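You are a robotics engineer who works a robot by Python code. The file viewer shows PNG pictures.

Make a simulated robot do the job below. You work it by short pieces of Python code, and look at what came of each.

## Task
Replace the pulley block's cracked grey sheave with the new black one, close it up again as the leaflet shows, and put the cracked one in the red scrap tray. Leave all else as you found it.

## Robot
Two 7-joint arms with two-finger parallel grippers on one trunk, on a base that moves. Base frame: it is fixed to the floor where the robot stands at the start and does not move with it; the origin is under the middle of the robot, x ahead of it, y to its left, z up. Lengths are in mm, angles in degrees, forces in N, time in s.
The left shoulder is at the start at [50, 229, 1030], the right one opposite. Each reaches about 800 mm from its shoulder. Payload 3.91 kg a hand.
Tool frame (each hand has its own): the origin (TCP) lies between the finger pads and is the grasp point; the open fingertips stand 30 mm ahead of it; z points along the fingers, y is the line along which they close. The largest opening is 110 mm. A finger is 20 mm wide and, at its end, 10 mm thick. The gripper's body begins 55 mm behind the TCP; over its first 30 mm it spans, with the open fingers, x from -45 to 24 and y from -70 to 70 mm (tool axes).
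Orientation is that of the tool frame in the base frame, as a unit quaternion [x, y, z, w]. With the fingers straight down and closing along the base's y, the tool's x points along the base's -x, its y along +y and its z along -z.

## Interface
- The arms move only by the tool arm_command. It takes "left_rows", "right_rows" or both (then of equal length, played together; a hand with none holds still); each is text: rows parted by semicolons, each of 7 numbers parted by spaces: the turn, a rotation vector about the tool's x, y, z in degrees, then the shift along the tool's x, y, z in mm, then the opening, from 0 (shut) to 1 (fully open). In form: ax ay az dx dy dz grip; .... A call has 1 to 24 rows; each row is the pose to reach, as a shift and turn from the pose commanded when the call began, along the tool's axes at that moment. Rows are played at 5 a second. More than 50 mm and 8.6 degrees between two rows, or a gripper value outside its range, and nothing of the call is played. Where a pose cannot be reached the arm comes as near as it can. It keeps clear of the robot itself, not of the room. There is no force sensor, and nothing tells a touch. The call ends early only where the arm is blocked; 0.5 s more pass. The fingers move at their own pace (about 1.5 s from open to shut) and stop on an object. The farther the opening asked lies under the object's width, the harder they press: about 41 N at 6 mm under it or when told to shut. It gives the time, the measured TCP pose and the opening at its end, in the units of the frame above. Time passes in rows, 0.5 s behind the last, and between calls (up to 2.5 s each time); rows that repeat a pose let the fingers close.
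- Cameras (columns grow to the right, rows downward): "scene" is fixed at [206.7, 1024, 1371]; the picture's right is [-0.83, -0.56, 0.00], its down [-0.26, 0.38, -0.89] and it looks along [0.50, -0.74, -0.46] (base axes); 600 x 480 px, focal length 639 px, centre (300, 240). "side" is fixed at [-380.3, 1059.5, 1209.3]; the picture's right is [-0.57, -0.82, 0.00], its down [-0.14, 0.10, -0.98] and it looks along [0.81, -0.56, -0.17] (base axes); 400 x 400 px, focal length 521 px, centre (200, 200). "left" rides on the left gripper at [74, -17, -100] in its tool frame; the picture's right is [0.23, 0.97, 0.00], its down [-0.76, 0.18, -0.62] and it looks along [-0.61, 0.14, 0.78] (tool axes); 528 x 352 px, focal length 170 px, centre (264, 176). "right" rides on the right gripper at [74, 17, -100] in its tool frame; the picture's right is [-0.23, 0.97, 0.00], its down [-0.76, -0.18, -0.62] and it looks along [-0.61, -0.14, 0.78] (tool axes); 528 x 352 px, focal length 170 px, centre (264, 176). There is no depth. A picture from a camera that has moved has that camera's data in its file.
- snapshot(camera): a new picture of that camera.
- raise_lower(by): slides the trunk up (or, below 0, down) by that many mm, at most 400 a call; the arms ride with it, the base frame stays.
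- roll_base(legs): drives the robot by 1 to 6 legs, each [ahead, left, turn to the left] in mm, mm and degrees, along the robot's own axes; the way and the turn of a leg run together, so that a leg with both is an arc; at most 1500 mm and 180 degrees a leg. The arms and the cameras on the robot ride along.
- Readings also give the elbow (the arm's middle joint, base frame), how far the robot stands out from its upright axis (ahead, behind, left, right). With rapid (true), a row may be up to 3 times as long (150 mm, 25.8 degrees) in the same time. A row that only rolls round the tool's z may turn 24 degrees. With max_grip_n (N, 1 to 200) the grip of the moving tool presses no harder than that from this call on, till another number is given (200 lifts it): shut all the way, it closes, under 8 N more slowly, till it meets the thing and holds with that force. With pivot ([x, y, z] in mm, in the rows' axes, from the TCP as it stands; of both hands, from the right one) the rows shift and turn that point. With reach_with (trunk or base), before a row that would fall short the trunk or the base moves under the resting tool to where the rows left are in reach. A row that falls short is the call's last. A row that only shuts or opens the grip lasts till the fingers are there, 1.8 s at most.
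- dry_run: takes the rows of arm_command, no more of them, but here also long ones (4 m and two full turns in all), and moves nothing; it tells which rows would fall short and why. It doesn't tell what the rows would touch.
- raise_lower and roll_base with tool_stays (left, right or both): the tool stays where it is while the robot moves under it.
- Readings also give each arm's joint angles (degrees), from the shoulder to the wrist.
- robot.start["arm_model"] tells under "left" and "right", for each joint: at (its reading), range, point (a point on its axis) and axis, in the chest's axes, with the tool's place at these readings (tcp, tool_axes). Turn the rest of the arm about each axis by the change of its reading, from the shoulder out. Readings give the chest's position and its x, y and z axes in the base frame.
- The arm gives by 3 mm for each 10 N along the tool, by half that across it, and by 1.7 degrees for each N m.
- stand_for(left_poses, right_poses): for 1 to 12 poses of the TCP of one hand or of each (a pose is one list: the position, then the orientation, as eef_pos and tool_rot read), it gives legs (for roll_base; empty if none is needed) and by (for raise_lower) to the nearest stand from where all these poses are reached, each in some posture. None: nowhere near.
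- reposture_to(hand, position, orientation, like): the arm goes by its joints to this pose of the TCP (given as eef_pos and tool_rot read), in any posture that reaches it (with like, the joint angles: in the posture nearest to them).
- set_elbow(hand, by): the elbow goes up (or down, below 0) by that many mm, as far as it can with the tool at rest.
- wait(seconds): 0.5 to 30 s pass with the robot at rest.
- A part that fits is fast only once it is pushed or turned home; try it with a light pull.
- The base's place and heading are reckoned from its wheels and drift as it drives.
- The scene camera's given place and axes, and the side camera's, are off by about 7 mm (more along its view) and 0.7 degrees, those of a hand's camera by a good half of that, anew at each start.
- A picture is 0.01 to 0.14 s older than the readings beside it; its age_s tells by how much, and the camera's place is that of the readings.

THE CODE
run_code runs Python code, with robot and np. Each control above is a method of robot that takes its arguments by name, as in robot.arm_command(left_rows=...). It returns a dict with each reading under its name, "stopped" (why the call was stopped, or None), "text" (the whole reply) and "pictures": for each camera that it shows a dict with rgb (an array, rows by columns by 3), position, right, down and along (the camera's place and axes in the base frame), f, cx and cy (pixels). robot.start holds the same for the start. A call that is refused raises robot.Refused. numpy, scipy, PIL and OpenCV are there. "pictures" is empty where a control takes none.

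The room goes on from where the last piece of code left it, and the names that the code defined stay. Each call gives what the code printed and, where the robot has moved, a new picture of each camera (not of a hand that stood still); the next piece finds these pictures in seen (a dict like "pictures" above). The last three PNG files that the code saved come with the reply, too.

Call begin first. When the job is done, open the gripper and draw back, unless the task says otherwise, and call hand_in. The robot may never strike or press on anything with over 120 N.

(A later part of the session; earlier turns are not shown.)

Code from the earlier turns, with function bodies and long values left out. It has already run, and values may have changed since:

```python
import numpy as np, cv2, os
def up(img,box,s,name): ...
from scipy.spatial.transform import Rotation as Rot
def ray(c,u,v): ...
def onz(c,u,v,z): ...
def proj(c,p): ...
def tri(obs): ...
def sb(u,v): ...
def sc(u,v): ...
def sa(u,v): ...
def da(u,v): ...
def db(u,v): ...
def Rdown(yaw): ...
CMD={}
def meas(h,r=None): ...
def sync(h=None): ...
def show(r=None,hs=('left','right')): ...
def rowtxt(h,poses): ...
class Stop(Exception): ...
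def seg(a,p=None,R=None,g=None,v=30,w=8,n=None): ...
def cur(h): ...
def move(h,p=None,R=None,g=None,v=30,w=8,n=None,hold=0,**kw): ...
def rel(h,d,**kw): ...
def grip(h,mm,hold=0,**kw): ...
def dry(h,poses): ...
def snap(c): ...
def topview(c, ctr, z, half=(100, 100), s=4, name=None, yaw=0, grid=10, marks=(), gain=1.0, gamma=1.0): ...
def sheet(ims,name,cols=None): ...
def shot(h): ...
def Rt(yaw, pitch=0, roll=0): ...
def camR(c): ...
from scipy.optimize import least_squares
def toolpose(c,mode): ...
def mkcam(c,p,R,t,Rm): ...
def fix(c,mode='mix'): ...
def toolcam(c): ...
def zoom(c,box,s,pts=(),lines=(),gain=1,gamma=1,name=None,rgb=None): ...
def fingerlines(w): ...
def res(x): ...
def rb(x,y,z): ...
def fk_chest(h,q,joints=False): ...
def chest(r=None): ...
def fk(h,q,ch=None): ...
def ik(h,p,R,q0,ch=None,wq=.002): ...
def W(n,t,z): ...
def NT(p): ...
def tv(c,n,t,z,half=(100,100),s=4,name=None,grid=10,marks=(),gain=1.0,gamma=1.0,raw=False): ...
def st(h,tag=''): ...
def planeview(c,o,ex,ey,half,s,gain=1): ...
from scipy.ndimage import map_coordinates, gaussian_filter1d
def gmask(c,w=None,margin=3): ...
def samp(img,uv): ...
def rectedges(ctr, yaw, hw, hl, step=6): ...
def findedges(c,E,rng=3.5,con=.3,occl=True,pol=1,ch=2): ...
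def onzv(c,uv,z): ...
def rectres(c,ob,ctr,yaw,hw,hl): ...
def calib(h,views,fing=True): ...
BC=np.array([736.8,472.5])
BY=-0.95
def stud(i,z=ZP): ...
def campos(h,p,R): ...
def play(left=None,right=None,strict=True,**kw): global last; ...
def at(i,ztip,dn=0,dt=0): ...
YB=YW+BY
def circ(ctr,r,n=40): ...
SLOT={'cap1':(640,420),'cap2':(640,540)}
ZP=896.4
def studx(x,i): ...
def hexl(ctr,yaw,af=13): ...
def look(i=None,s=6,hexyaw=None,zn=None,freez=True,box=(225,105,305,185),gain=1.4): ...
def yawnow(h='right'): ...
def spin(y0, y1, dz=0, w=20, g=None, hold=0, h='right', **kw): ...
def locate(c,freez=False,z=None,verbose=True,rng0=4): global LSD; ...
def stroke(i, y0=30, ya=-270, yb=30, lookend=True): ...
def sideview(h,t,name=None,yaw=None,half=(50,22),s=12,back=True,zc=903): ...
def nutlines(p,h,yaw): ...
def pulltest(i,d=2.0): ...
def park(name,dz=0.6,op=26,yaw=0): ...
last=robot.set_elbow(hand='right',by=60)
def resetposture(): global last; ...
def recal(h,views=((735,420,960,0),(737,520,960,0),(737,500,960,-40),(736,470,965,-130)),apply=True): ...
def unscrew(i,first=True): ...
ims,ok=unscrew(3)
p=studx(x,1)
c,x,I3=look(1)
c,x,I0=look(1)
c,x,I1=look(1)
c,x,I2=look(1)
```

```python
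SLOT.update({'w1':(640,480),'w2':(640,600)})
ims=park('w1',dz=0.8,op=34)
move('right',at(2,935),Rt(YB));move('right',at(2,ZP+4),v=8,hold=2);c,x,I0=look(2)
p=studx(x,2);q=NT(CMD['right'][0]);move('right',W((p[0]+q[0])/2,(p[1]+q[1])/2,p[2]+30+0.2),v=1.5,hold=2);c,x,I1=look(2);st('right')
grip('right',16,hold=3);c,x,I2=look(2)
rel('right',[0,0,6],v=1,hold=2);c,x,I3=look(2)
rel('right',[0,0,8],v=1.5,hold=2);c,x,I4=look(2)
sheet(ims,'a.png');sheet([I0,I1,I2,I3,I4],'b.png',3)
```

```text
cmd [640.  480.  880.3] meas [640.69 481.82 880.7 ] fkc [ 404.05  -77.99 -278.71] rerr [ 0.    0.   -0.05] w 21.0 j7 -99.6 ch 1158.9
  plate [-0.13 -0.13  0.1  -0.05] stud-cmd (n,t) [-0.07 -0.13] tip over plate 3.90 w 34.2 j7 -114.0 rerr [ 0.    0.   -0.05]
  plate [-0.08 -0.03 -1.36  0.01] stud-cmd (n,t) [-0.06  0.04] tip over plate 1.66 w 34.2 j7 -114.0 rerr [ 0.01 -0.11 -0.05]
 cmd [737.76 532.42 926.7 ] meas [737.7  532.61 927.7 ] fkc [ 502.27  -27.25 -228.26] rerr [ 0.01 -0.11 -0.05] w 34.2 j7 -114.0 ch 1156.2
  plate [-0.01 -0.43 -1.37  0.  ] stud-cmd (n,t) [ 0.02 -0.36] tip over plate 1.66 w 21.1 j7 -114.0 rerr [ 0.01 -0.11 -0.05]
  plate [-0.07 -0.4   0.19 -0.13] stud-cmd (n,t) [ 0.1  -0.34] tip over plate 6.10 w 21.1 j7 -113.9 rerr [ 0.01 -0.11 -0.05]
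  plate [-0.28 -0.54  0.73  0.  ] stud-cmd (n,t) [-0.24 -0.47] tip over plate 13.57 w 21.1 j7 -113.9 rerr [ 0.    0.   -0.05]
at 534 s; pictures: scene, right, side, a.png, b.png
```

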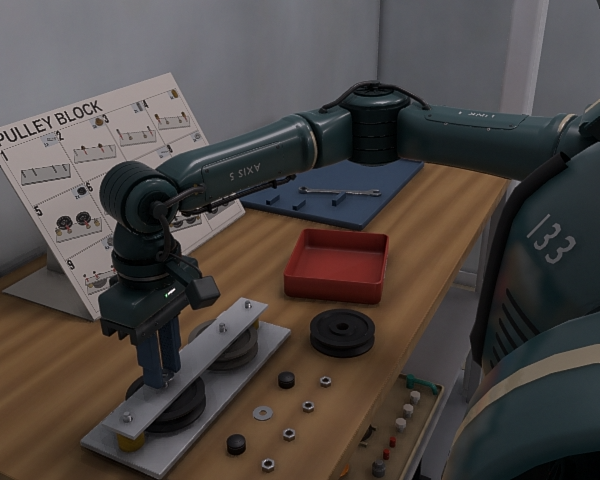

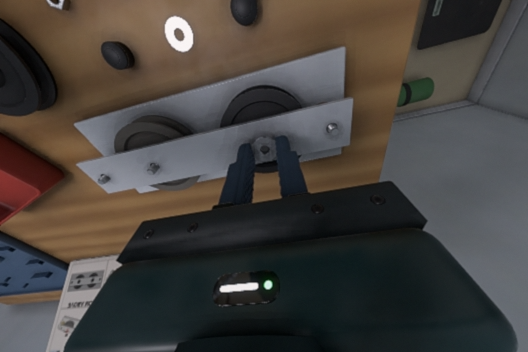

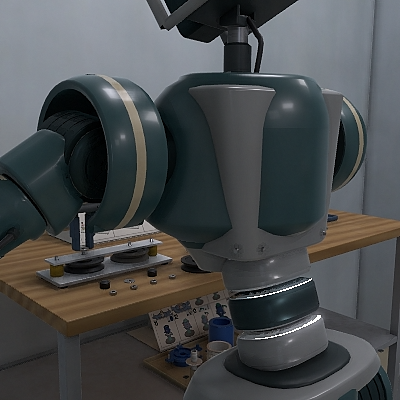

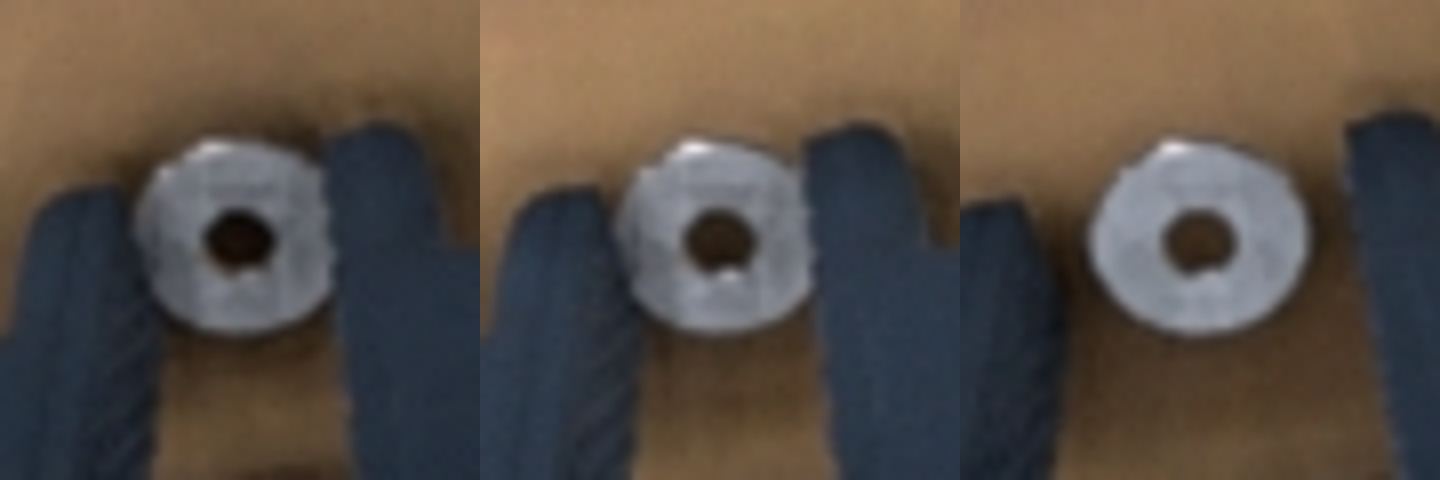

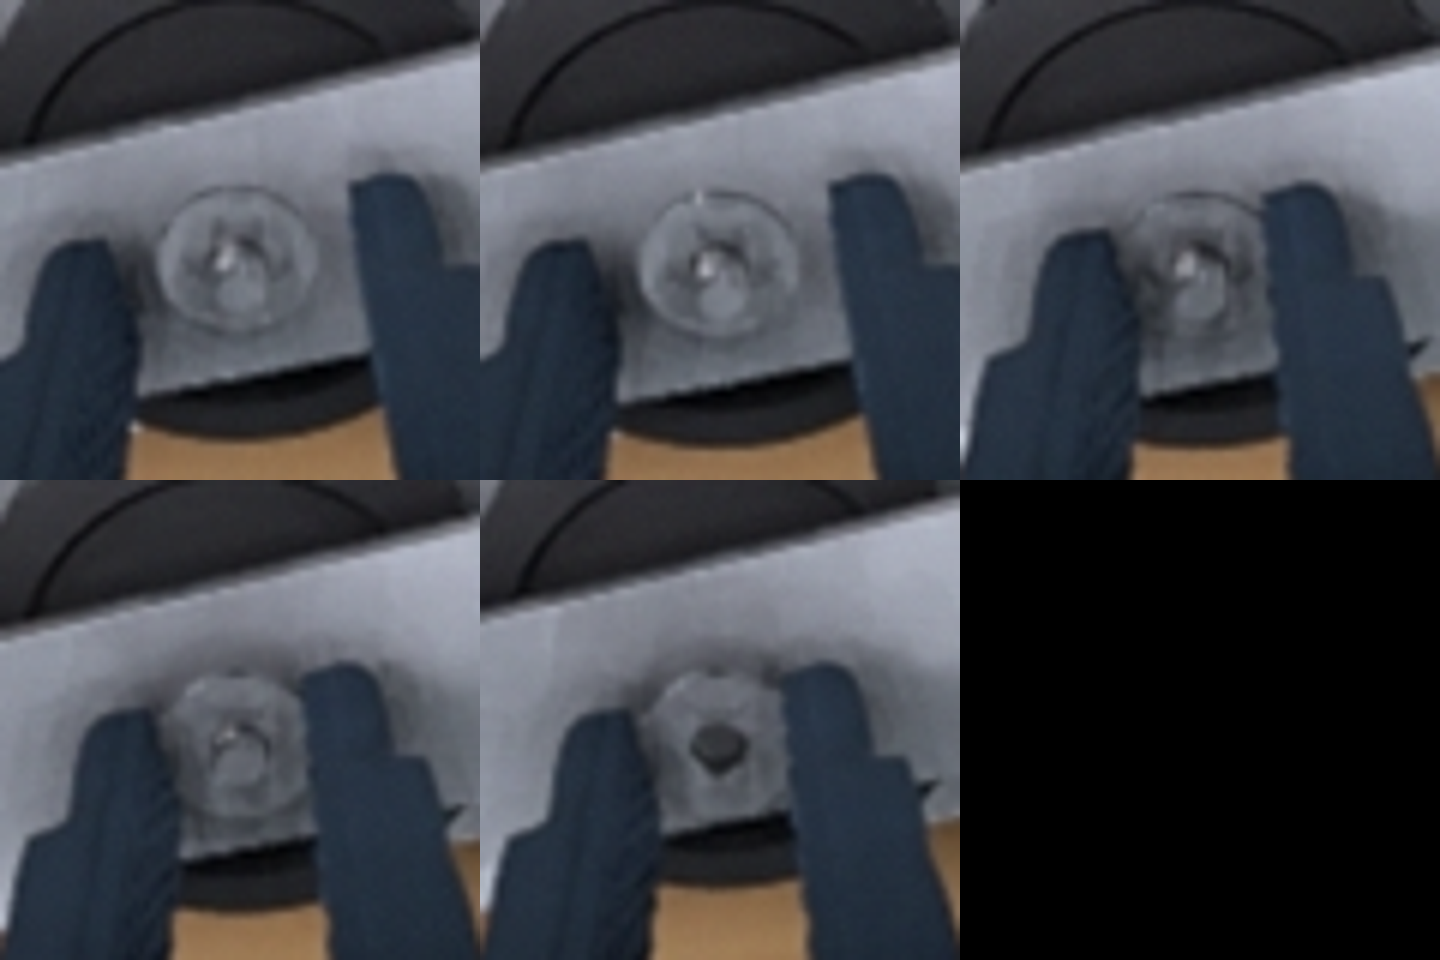

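```python
TIPB=1.6
ims=park('w2',dz=1.0,op=34)
resetposture();recal('right')
move('right',W(*BC,960),Rt(YB-90),g=62/110,hold=1)
move('right',W(*BC,ZP+30+6),v=8,hold=2);c=fix(shot('right'));x=locate(c,True)
zoom(c,(130,0,400,230),4,gain=1.3,name='a.png')
```

```text
cmd [640.  600.  880.5] meas [641.46 599.36 879.6 ] fkc [ 405.31   41.64 -270.99] rerr [ 0.01 -0.23 -0.17] w 21.1 j7 -93.6 ch 1152.2
None [156.1, 582.8, 1135.8]
left p [609.6 975.4 950.8] err [-0.2 -0.4  1. ] rerr [ 0.01 -0.1  -0.  ] w 109.9 q [11.3, 58.1, -15.7, 124.5, -156.6, 58.3, -135.5]
right p [550.5 684.5 959.5] err [ 0.23  1.27 -1.  ] rerr [ 0.01 -0.23 -0.17] w 34.3 q [94.1, 8.5, -92.3, 93.7, -86.2, 88.0, -93.4]
plate d(n,t,z,yaw) [ 0.31 -0.13  0.12  0.1 ] sd [0.05 0.06 0.07 0.03] 49 88
plate d(n,t,z,yaw) [-0.39 -1.41  0.58 -0.06] sd [0.05 0.06 0.07 0.03] 46 92
plate d(n,t,z,yaw) [-0.27 -0.26  0.65  0.02] sd [0.05 0.07 0.08 0.03] 24 77
plate d(n,t,z,yaw) [ 0.75 -0.32  0.61  0.27] sd [0.07 0.07 0.08 0.04] 26 70
mean [ 0.1  -0.53  0.49  0.09]
plate d(n,t,z,yaw) [-0.05  0.    0.37 -0.19] sd [0.12 5.   0.23 0.06] 38 29
at 553 s; pictures: scene, right, side, a.png
```

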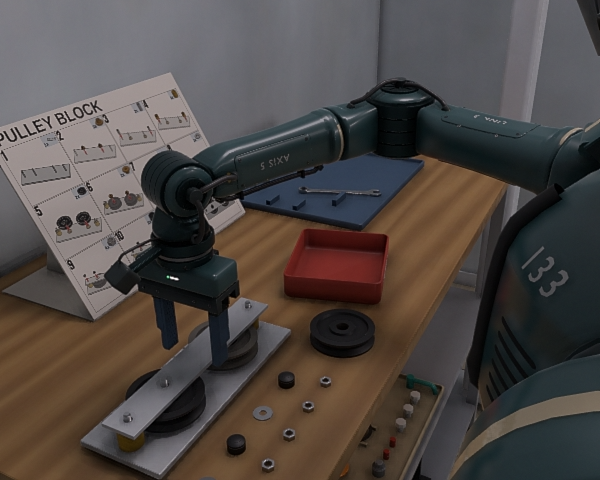

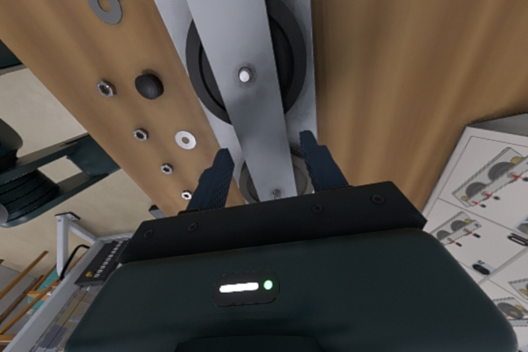

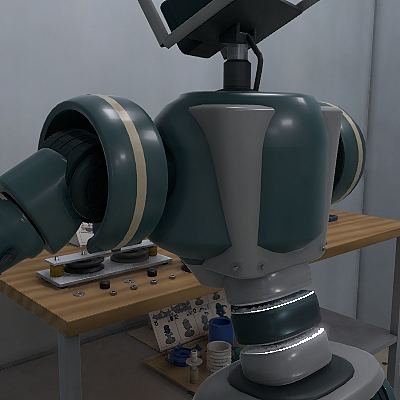

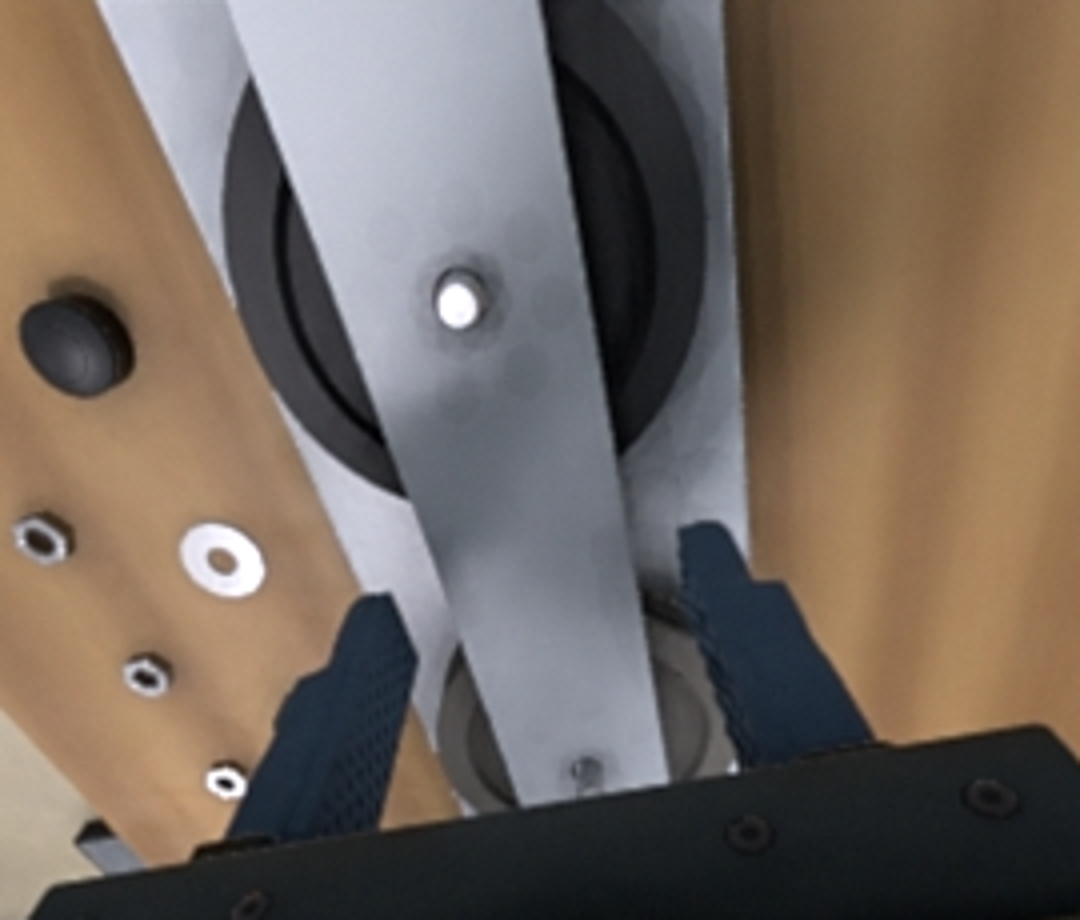

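```python
move('right',W(*BC,ZP+30-2.0),v=3,hold=1);grip('right',34,hold=4);st('right')
PREF={0:shot('right')};SREF={0:snap('scene')}
for h in (3,6,9,12,16,22):
    move('right',W(*BC,ZP+30-2.0+h),v=1,hold=2);st('right');PREF[h]=shot('right');SREF[h]=snap('scene')
    if h==3:
        TOPON=False;x=locate(fix(PREF[3]),True)
        if x[2]-ZP>2: print('held?');break
sheet([zoom(PREF[h],(205,35,295,125),4,gain=1.2) for h in PREF],'a.png',4)
sheet([zoom(SREF[h],(80,270,300,480),3,gain=1.3) for h in (0,max(SREF))],'b.png')
```

```text
cmd [736.8 472.5 924.4] meas [737.12 473.12 924.4 ] fkc [ 500.31  -87.16 -209.82] rerr [0.   0.   0.01] w 43.8 j7 -27.1 ch 1134.5
 cmd [736.8 472.5 927.4] meas [737.66 471.93 925.5 ] fkc [ 500.28  -87.08 -207.69] rerr [-0.09  0.08  0.01] w 43.8 j7 -27.1 ch 1134.5
plate d(n,t,z,yaw) [ 0.11 -0.    1.38  0.06] sd [0.14 5.   0.2  0.12] 0 30
 cmd [736.8 472.5 930.4] meas [737.59 472.85 928.2 ] fkc [ 500.87  -86.93 -204.99] rerr [-0.09  0.08 -0.08] w 43.8 j7 -27.2 ch 1134.5
 cmd [736.8 472.5 933.4] meas [736.47 472.1  934.  ] fkc [ 500.42  -86.93 -200.76] rerr [-0.09  0.08 -0.08] w 43.8 j7 -27.2 ch 1134.5
 cmd [736.8 472.5 936.4] meas [737.39 472.88 936.6 ] fkc [ 501.15  -87.07 -197.27] rerr [-0.09  0.08  0.01] w 43.8 j7 -27.2 ch 1134.5
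 cmd [736.8 472.5 940.4] meas [736.95 472.64 939.9 ] fkc [ 500.62  -86.51 -193.83] rerr [-0.09  0.08 -0.08] w 43.8 j7 -27.2 ch 1134.5
 cmd [736.8 472.5 946.4] meas [738.29 473.56 946.2 ] fkc [ 501.6   -86.8  -187.62] rerr [0.   0.   0.01] w 43.8 j7 -27.3 ch 1134.5
at 564 s; pictures: scene, right, side, a.png, b.png
```

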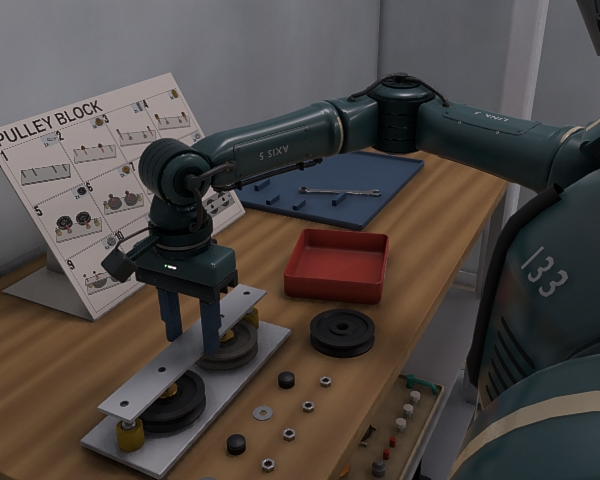

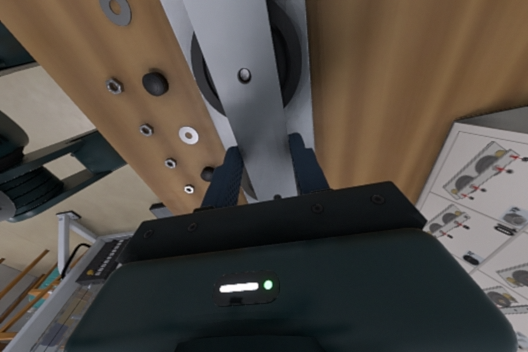

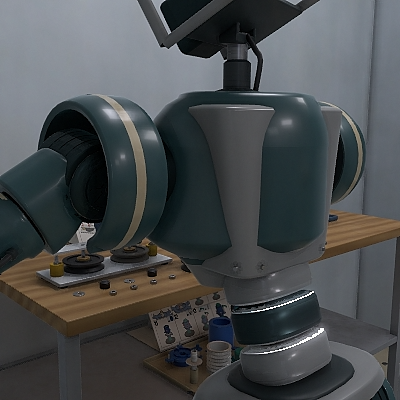

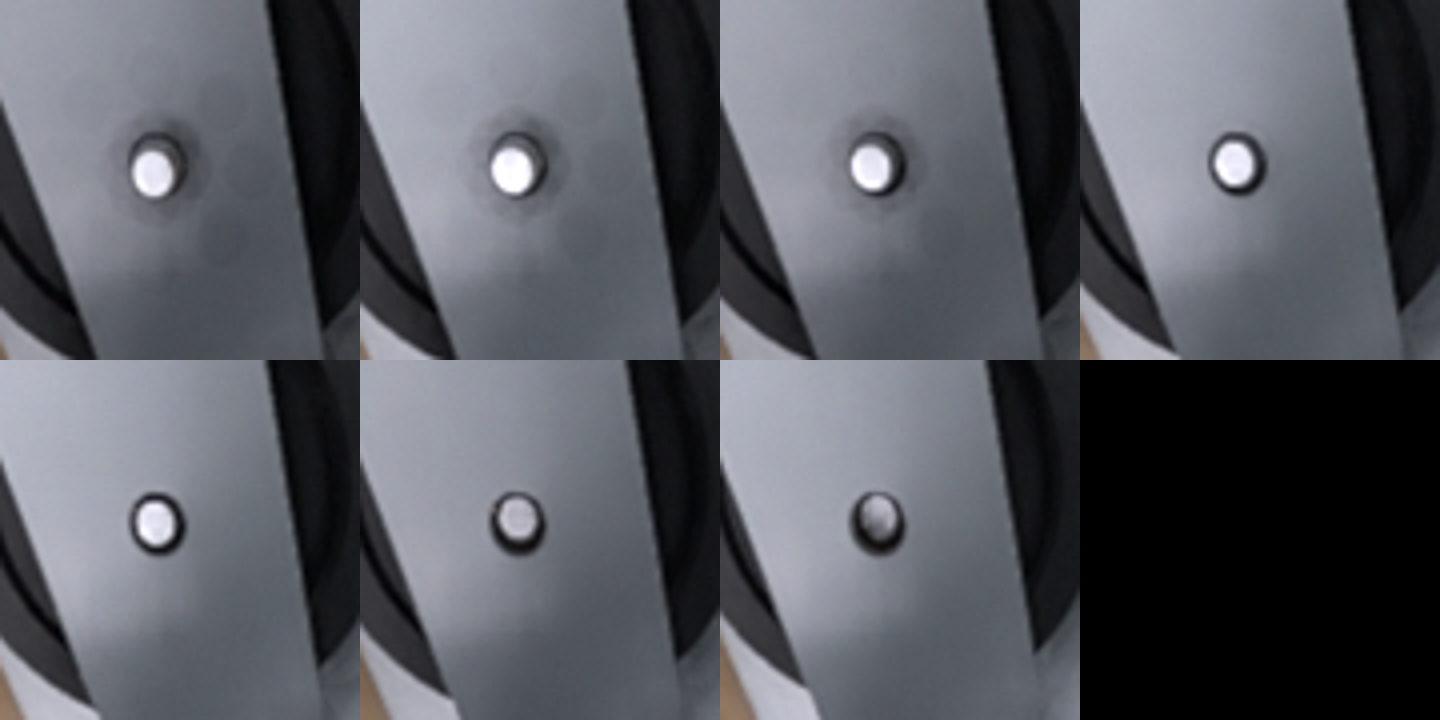

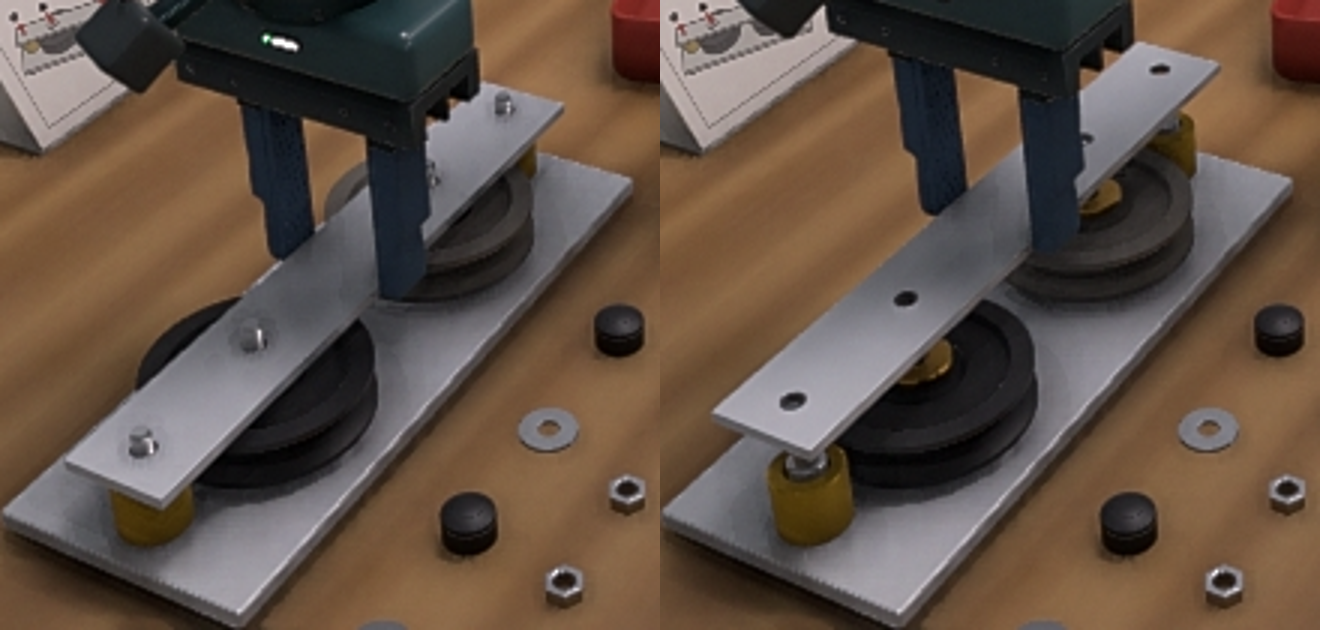

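```python
TOPON=False
rel('right',[0,0,15],v=5)
SLOT['plate']=(850,472.5)
pl=seg(cur('right'),W(*SLOT['plate'],961),n=1);pl+=seg(pl[-1],W(*SLOT['plate'],880),n=1)
r=dry('right',pl)
if 'every row' in r['text']:
    move('right',W(*SLOT['plate'],961),v=12);move('right',W(*SLOT['plate'],890),v=10,hold=1);st('right')
    for z in (883,881.5,880.3):
        move('right',W(*SLOT['plate'],z),v=2,hold=1);st('right')
    print(last['right_joint angles'])
```

```text
every row is in reach
 cmd [850.  472.5 890. ] meas [850.73 471.69 891.5 ] fkc [ 613.82  -88.23 -243.86] rerr [-0.09  0.08  0.01] w 43.8 j7 -53.1 ch 1134.5
 cmd [850.  472.5 883. ] meas [850.49 470.72 882.3 ] fkc [ 613.46  -87.66 -251.31] rerr [-0.09  0.08 -0.08] w 43.8 j7 -53.3 ch 1134.5
 cmd [850.  472.5 881.5] meas [851.09 472.85 881.7 ] fkc [ 614.17  -88.22 -252.26] rerr [0.   0.   0.01] w 43.8 j7 -53.4 ch 1134.5
 cmd [850.  472.5 880.3] meas [851.19 472.84 881.7 ] fkc [ 614.53  -88.16 -252.21] rerr [ 0.    0.   -0.08] w 43.8 j7 -53.5 ch 1134.6
[85.6, 6.2, -95.3, 41.1, -88.5, 82.9, -53.5]
at 571 s; pictures: scene, right, side
```

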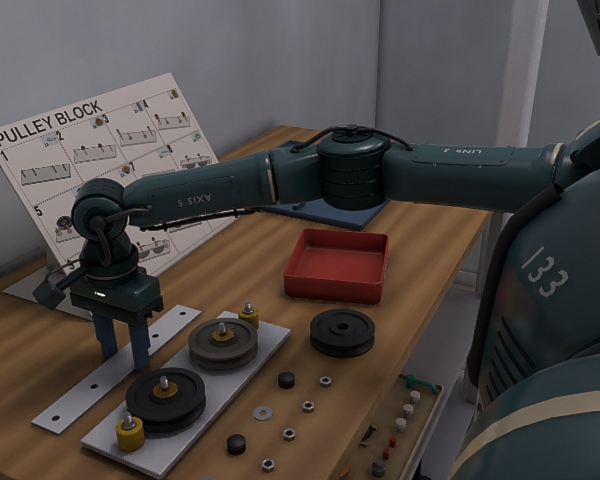

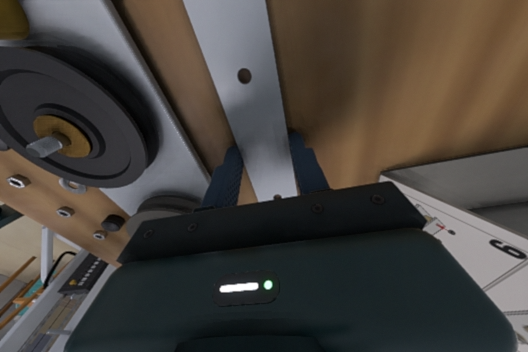

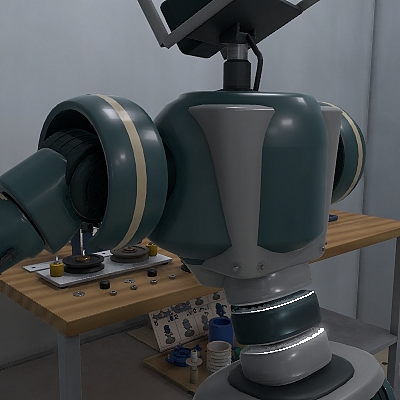

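```python
move('right',W(*SLOT['plate'],881.0),hold=1);grip('right',60,hold=1);PT=shot('right');rel('right',[0,0,15],v=5);rel('right',[0,0,70],v=25)
OV=[]
for n,t,z,yw,pit in ((790,405,955,0,0),(736,412,950,0,0),(760,412,965,0,40),(736,530,955,0,0)):
    move('right',W(n,t,z),Rt(YB+yw,pit),hold=2);c=fix(shot('right'));locate(c,True);OV.append(c)
s1=stud(1)
sheet([tv(OV[0],*s1[:2],889,55,6,grid=10,gain=1.5),tv(OV[1],*s1[:2],889,55,6,grid=10,gain=1.5)],'a.png')
c=OV[2];zoom(c,(120,0,420,130),5,gain=1.4,name='b.png')
```

```text
plate d(n,t,z,yaw) [ 0.18 -0.94  0.02  0.27] sd [0.06 0.05 0.07 0.03] 0 92
plate d(n,t,z,yaw) [ 0.31 -0.71 -0.12  0.01] sd [0.05 0.06 0.07 0.03] 0 100
plate d(n,t,z,yaw) [ 0.42 -0.32  0.18  0.07] sd [0.13 0.08 0.09 0.05] 0 42
plate d(n,t,z,yaw) [-0.86  0.35  0.73  0.05] sd [0.05 0.07 0.08 0.03] 0 112
at 582 s; pictures: scene, right, side, a.png, b.png
```

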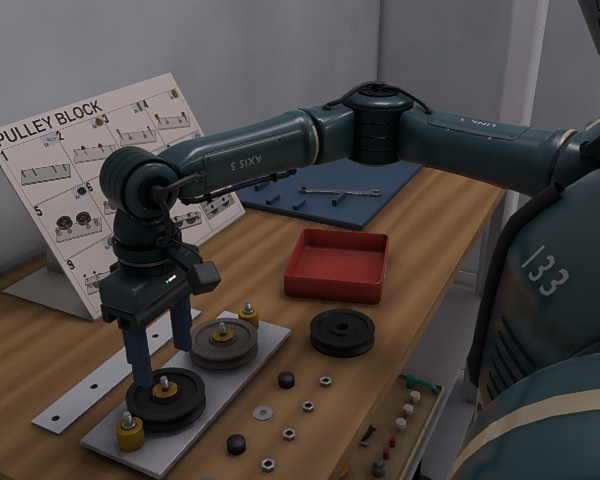

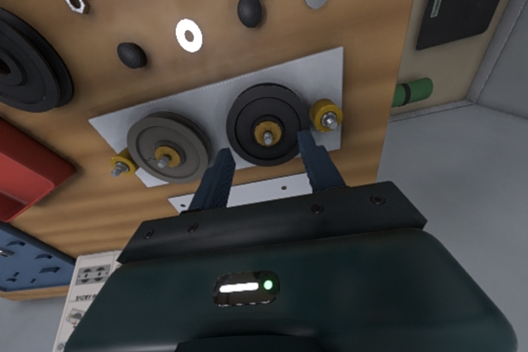

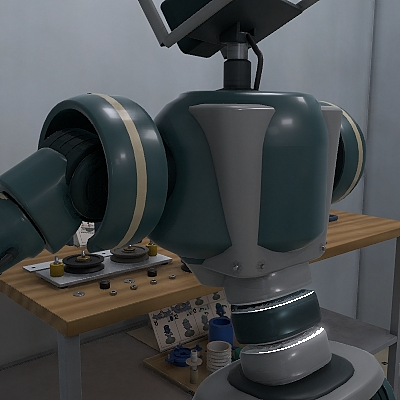

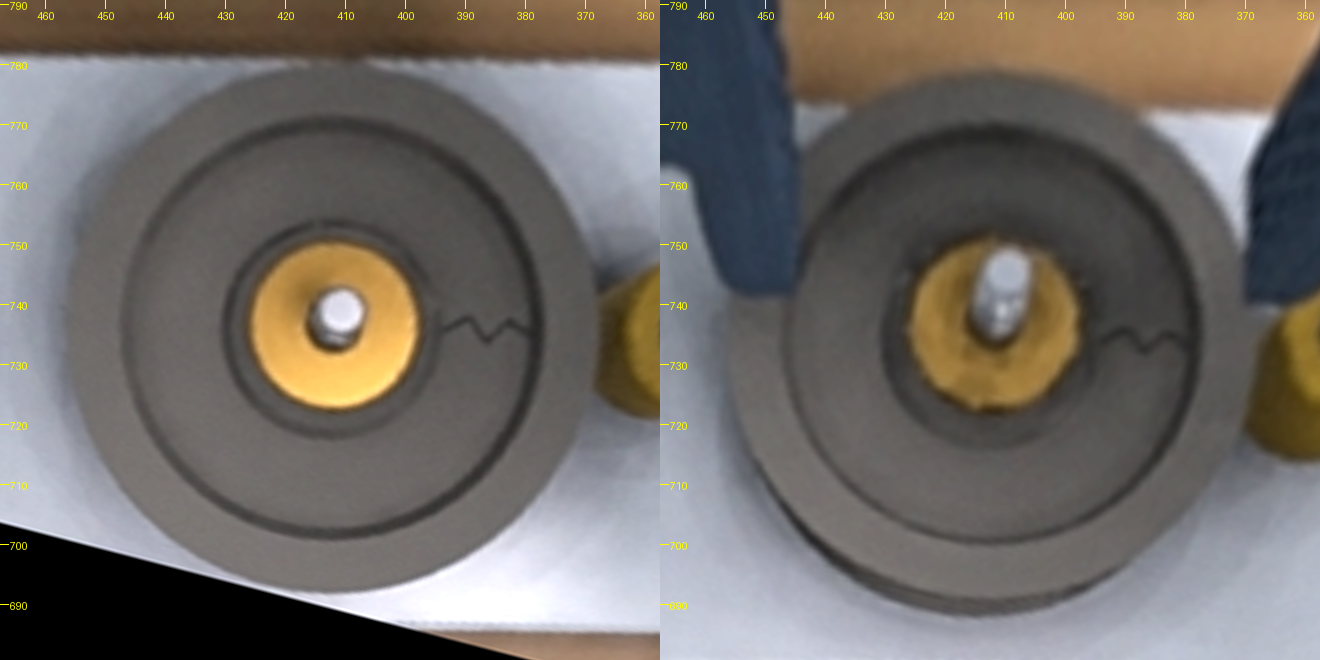

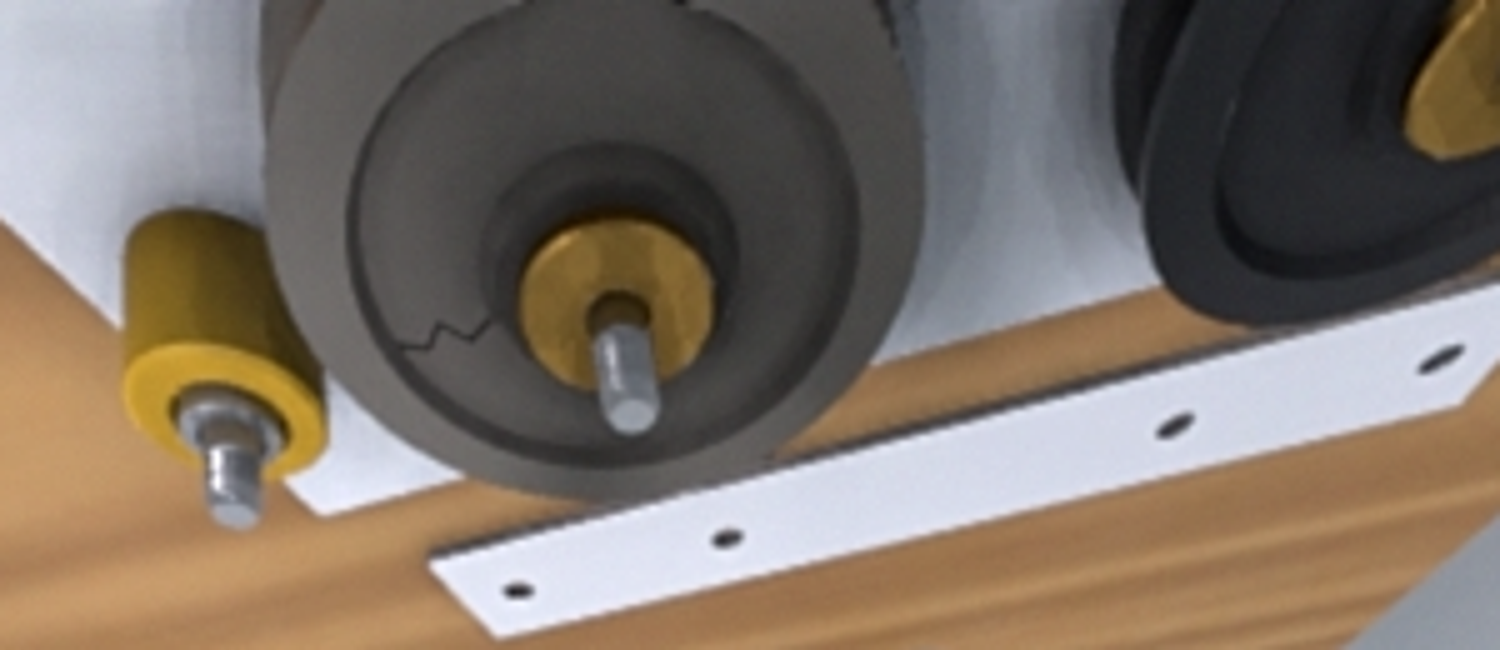

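```python
def reg(c):
    # shift the camera so that the block lies at its model place
    x=locate(c,True,verbose=False);d=dict(c);a=Rot.from_euler('z',-(x[3]-BY),degrees=True)
    d['position']=W(*BC,ZP)+a.apply(c['position']-W(*x[:3]))
    for k in('right','down','along'): d[k]=a.apply(c[k])
    return d
def circedges(c,ctr,r,rng=2,pol=1,ch=2,con=.15,far=None,n=48,img=None,mask=True,tang=1.0):
    img=c['rgb'][...,ch].astype(float) if img is None else img
    m=gmask(c,margin=1) if mask else np.zeros(img.shape,bool);out=[];o=W(*ctr)
    d=np.arange(-rng-1.5,rng+1.51,.15);k0=10
    for a in np.linspace(0,2*np.pi,n,endpoint=False):
        nn=W(np.cos(a),np.sin(a),0);p=o+r*nn
        if far is not None and far*((c['position']-p)@nn)>3: continue
        aa=a+np.linspace(-1,1,3)*tang/r
        Pw=o+(r+d)[:,None,None]*np.array([W(np.cos(b),np.sin(b),0) for b in aa])[None]
        uv=proj(c,Pw)
        if uv[...,0].min()<1 or uv[...,0].max()>527 or uv[...,1].min()<1 or uv[...,1].max()>351: continue
        if m[uv[...,1].astype(int),uv[...,0].astype(int)].any(): continue
        pr=samp(img,uv).mean(1);g=-pol*gaussian_filter1d(pr,2.5,order=1);i=k0+np.argmax(g[k0:-k0])
        A,Bb=pr[i-k0],pr[i+k0]
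        if pol*(A-Bb)<con*max(abs(A),abs(Bb)) or i in (k0,len(g)-k0-1): continue
        dd=d[i]+.15*.5*(g[i-1]-g[i+1])/(g[i-1]-2*g[i]+g[i+1]);out.append(proj(c,p+dd*nn))
    return np.array(out).reshape(-1,2)
def fitcirc(cs,ctr,r,fixz=False,fixr=False,imf=None,rngs=(3,2,1.2),**kw):
    x=np.r_[ctr,r].astype(float);x0=x.copy()
    for rng in rngs:
        obs=[circedges(c,x[:3],x[3],rng=rng,img=None if imf is None else imf(c),**kw) for c in cs]
        if sum(len(o) for o in obs)<5: return None,obs
        f=lambda x:np.concatenate([(np.linalg.norm((onzv(c,o,x[2])-W(*x[:3]))[:,:2],axis=1)-x[3])/.25 for c,o in zip(cs,obs) if len(o)]+[(x-x0)/[10,10,.01 if fixz else 10,.01 if fixr else 10]])
        x=least_squares(f,x,loss='cauchy').x
    return x,obs
brass=lambda c:c['rgb'][...,0].astype(float)-c['rgb'][...,2]+20
ORV=[reg(c) for c in OV]
for i in (1,2):
    x,o=fitcirc(ORV,np.r_[stud(i)[:2],891],14,imf=brass,far=1);print('flange',i,x-np.r_[stud(i)[:2],0,0],[len(k) for k in o])
    x,o=fitcirc(ORV,np.r_[stud(i)[:2],886],45,pol=-1,far=1);print('rim',i,x-np.r_[stud(i)[:2],0,0],[len(k) for k in o])
c=ORV[2];s1=stud(1)[:2]
zoom(c,(210,10,280,100),12,gain=1.8,lines=[circ([*s1,891],14),circ([*s1,887],14)[12:29],circ([*s1,886],18),circ([*s1,ZP+10],3.2)],name='a.png')
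```

```text
flange 1 [  0.27   0.24 890.39  13.73] [35, 27, 22, 24]
rim 1 [  0.24   0.34 886.1   45.04] [34, 8, 16, 13]
flange 2 [  0.28   0.12 890.49  13.88] [19, 23, 13, 28]
rim 2 [  0.22   0.15 886.24  44.76] [16, 25, 14, 20]
at 582 s; pictures: a.png
```

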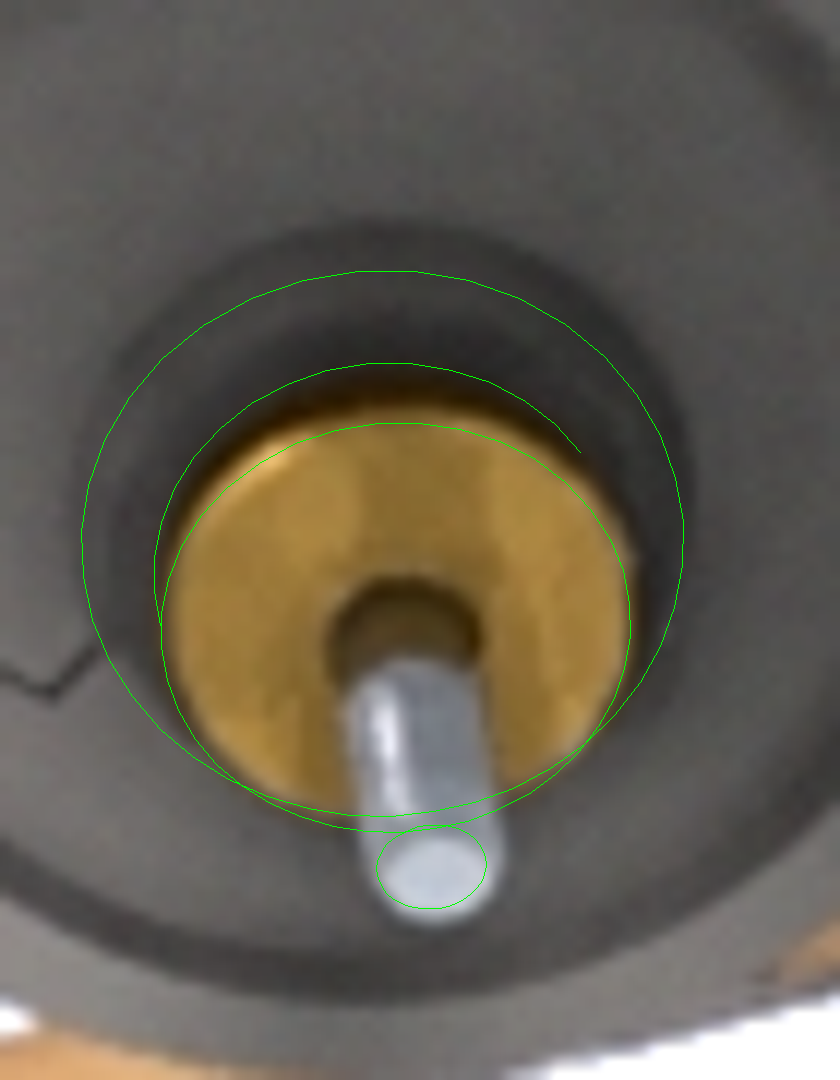

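```python
move('right',at(1,925),Rt(YB),g=38/110);move('right',at(1,892),v=6,hold=2);c,x,I0=look(1)
p=studx(x,1);q=NT(CMD['right'][0]);move('right',W((p[0]+q[0])/2+.1,(p[1]+q[1])/2+.1,p[2]-ZP+886.2+TIPB+30+0.3),v=1.5,hold=2);c,x,I1=look(1);st('right')
grip('right',20,hold=3);c,x,I2=look(1);BREF={0:shot('right')};PB=CMD['right'][0].copy()
ims=[I0,I1,I2]
for h in (4,12,24,36):
    move('right',PB+[0,0,h],v=1.5,hold=2);c,x,I=look(1);ims.append(I);BREF[h]=shot('right')
    if x[2]-ZP>2.5: print('held');break
sheet(ims,'a.png',4)
```

```text
plate [-0.75  0.18 -0.17  0.11] stud-cmd (n,t) [-0.63  0.18] tip over plate -4.23 w 37.6 j7 -121.8 rerr [-0.01  0.11 -0.4 ]
  plate [ 0.34 -0.31 -0.63  0.08] stud-cmd (n,t) [ 0.63 -0.5 ] tip over plate -7.84 w 37.6 j7 -121.6 rerr [-0.01  0.11 -0.4 ]
 cmd [735.59 412.7  917.93] meas [735.26 413.19 918.2 ] fkc [ 498.41 -146.6  -216.62] rerr [-0.01  0.11 -0.4 ] w 37.6 j7 -121.6 ch 1133.5
  plate [ 0.32 -0.25 -0.53  0.09] stud-cmd (n,t) [ 0.62 -0.44] tip over plate -7.94 w 26.6 j7 -121.6 rerr [-0.01  0.11 -0.4 ]
  plate [-0.02 -0.15  0.12  0.05] stud-cmd (n,t) [ 0.25 -0.34] tip over plate -4.59 w 26.6 j7 -121.7 rerr [-0.01  0.11 -0.4 ]
  plate [-0.24  0.08 -0.11  0.07] stud-cmd (n,t) [ 0.04 -0.11] tip over plate 3.64 w 26.6 j7 -121.7 rerr [-0.01  0.11 -0.4 ]
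  plate [ 0.13 -0.11 -0.49  0.01] stud-cmd (n,t) [ 0.35 -0.3 ] tip over plate 16.02 w 26.6 j7 -121.6 rerr [-0.01  0.11 -0.4 ]
  plate [-0.31  0.27  0.09  0.08] stud-cmd (n,t) [-0.02  0.07] tip over plate 27.44 w 26.6 j7 -121.7 rerr [-0.01  0.11 -0.4 ]
at 594 s; pictures: scene, right, side, a.png
```

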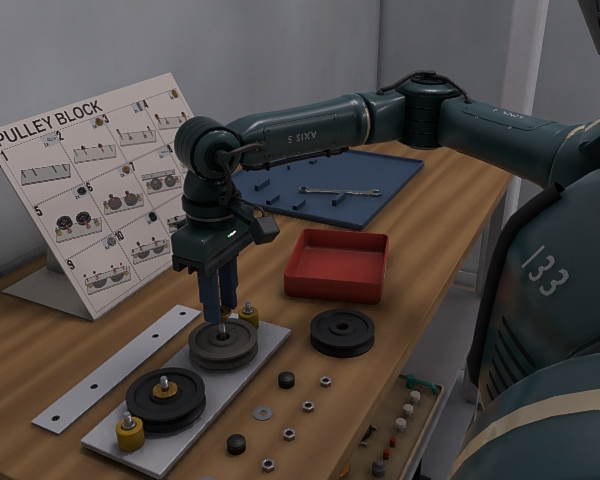

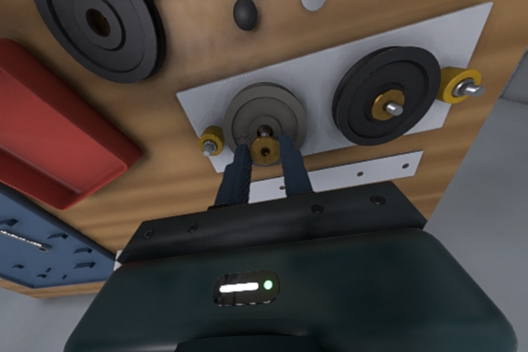

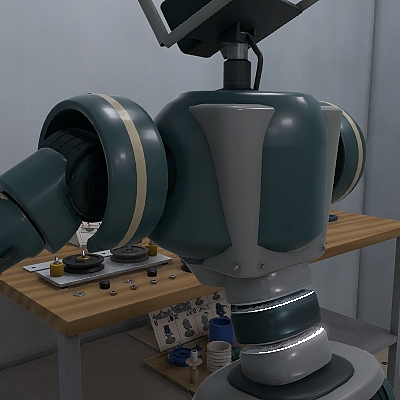

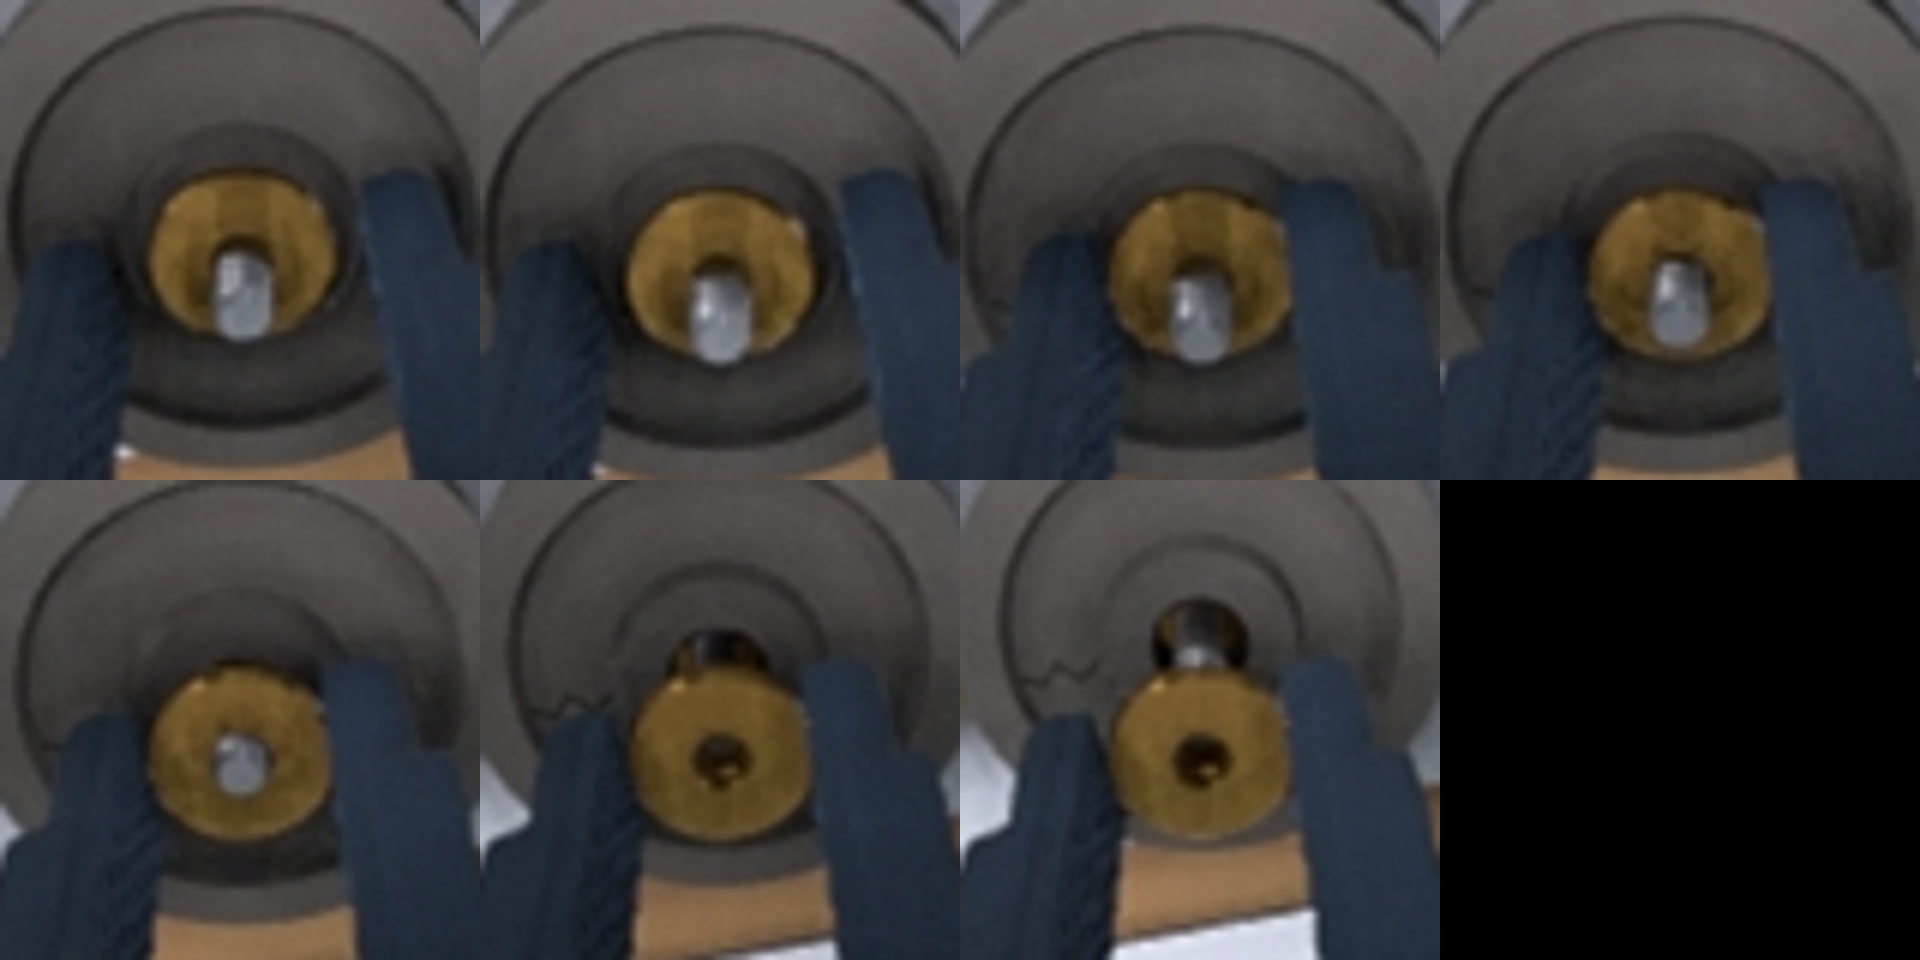

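```python
SLOT['bush']=(595,605)
rel('right',[0,0,15],v=8);move('right',W(*SLOT['bush'],968),v=20);move('right',W(*SLOT['bush'],896),v=15,hold=1);st('right')
def feel(zs,xy,h='right',v=2):
    prev=None
    for z in zs:
        move(h,W(*xy,z),v=v,hold=2);st(h);m=meas(h)[0][2]
        if prev is not None and (prev[1]-m)<0.35*(prev[0]-z) and m-z>0.7: return prev[0]
        prev=(z,m)
    return None
zc=feel([892,890.5,889,887.5,886,884.5],SLOT['bush']);print(zc)
c=fix(shot('right'));zoom(c,(225,105,305,185),6,gain=1.5,name='a.png')
```

```text
cmd [595. 605. 896.] meas [595.64 606.   895.6 ] fkc [ 359.58   46.98 -237.97] rerr [-0.01  0.11 -0.4 ] w 26.6 j7 -84.6 ch 1132.5
 cmd [595. 605. 892.] meas [595.13 605.26 891.  ] fkc [ 360.04   47.16 -241.84] rerr [-0.01  0.11 -0.4 ] w 26.6 j7 -84.7 ch 1132.5
 cmd [595.  605.  890.5] meas [595.83 606.68 889.9 ] fkc [ 360.66   46.71 -243.51] rerr [-0.01  0.11 -0.4 ] w 26.6 j7 -84.7 ch 1132.5
 cmd [595. 605. 889.] meas [595.83 606.68 889.9 ] fkc [ 360.66   46.71 -243.51] rerr [-0.01  0.11 -0.4 ] w 26.6 j7 -84.7 ch 1132.6
890.5
at 602 s; pictures: scene, right, side, a.png
```

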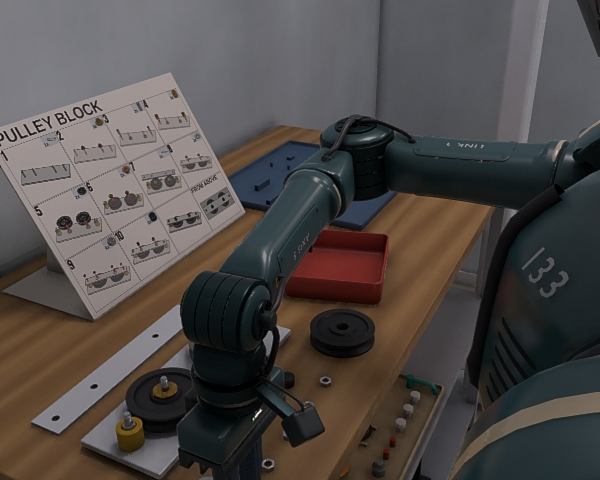

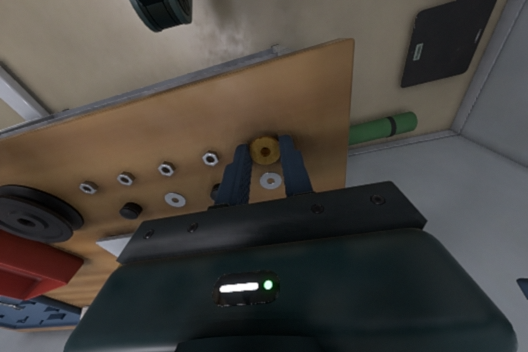

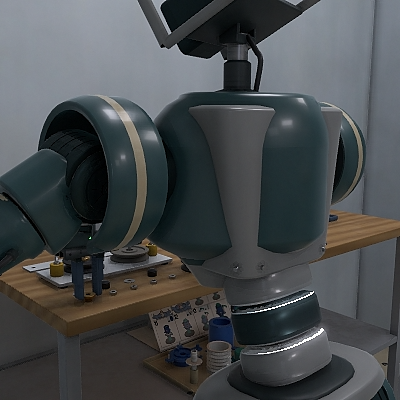

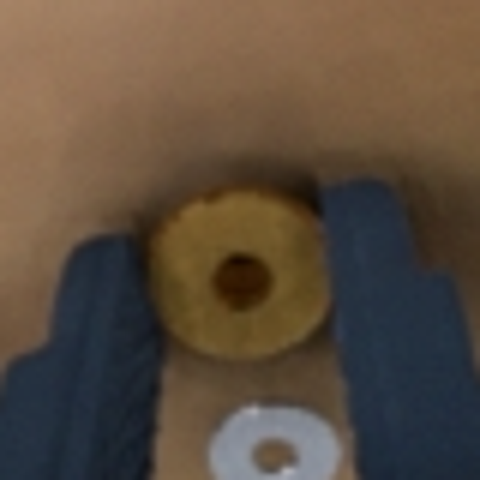

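```python
move('right',W(*SLOT['bush'],890.2),hold=1);grip('right',40,hold=1);BT=shot('right');rel('right',[0,0,15],v=5);rel('right',[0,0,60],v=25)
move('right',at(1,935),Rt(YB-90),g=104/110);move('right',at(1,892),v=10,hold=1)
move('right',at(1,868.6),v=5,hold=2);c,x,I0=look(1,box=(190,70,340,220),s=3)
grip('right',80,hold=3);c,x,I1=look(1,box=(190,70,340,220),s=3);PS=CMD['right'][0].copy();GREF={0:shot('right')}
ims=[zoom(BT,(225,105,305,185),5,gain=1.5),I0,I1]
for h in (4,12,24,36,48):
    move('right',PS+[0,0,h],v=2,hold=2);c,x,I=look(1,box=(190,70,340,220),s=3);ims.append(I);GREF[h]=shot('right')
    if x is not None and x[2]-ZP>2.5: print('held');break
sheet(ims,'a.png',4)
```

```text
plate [-0.17  0.   -0.15  0.04] stud-cmd (n,t) [-0.12  0.  ] tip over plate -27.65 w 104.1 j7 -31.9 rerr [-0.26  0.23 -0.24]
  plate [-0.11  0.    0.2   0.08] stud-cmd (n,t) [-0.03  0.  ] tip over plate -28.00 w 89.2 j7 -31.9 rerr [-0.17  0.15 -0.24]
  plate [ 0.04 -0.    0.67  0.  ] stud-cmd (n,t) [ 0.05 -0.  ] tip over plate -24.47 w 89.2 j7 -31.9 rerr [-0.26  0.23 -0.24]
  plate [-0.14  0.   -0.61  0.16] stud-cmd (n,t) [ 0.03 -0.  ] tip over plate -15.19 w 89.2 j7 -31.9 rerr [-0.26  0.23 -0.24]
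  plate [-0.3   0.   -0.31  0.09] stud-cmd (n,t) [-0.21  0.  ] tip over plate -3.49 w 89.2 j7 -31.9 rerr [-0.17  0.15 -0.24]
  plate [-0.16  0.   -0.32  0.25] stud-cmd (n,t) [ 0.09 -0.  ] tip over plate 8.52 w 89.2 j7 -31.9 rerr [-0.26  0.23 -0.24]
  plate [ 0.12 -0.   -0.72  0.15] stud-cmd (n,t) [ 0.28 -0.  ] tip over plate 20.92 w 89.2 j7 -31.8 rerr [-0.17  0.15 -0.24]
at 620 s; pictures: scene, right, side, a.png
```

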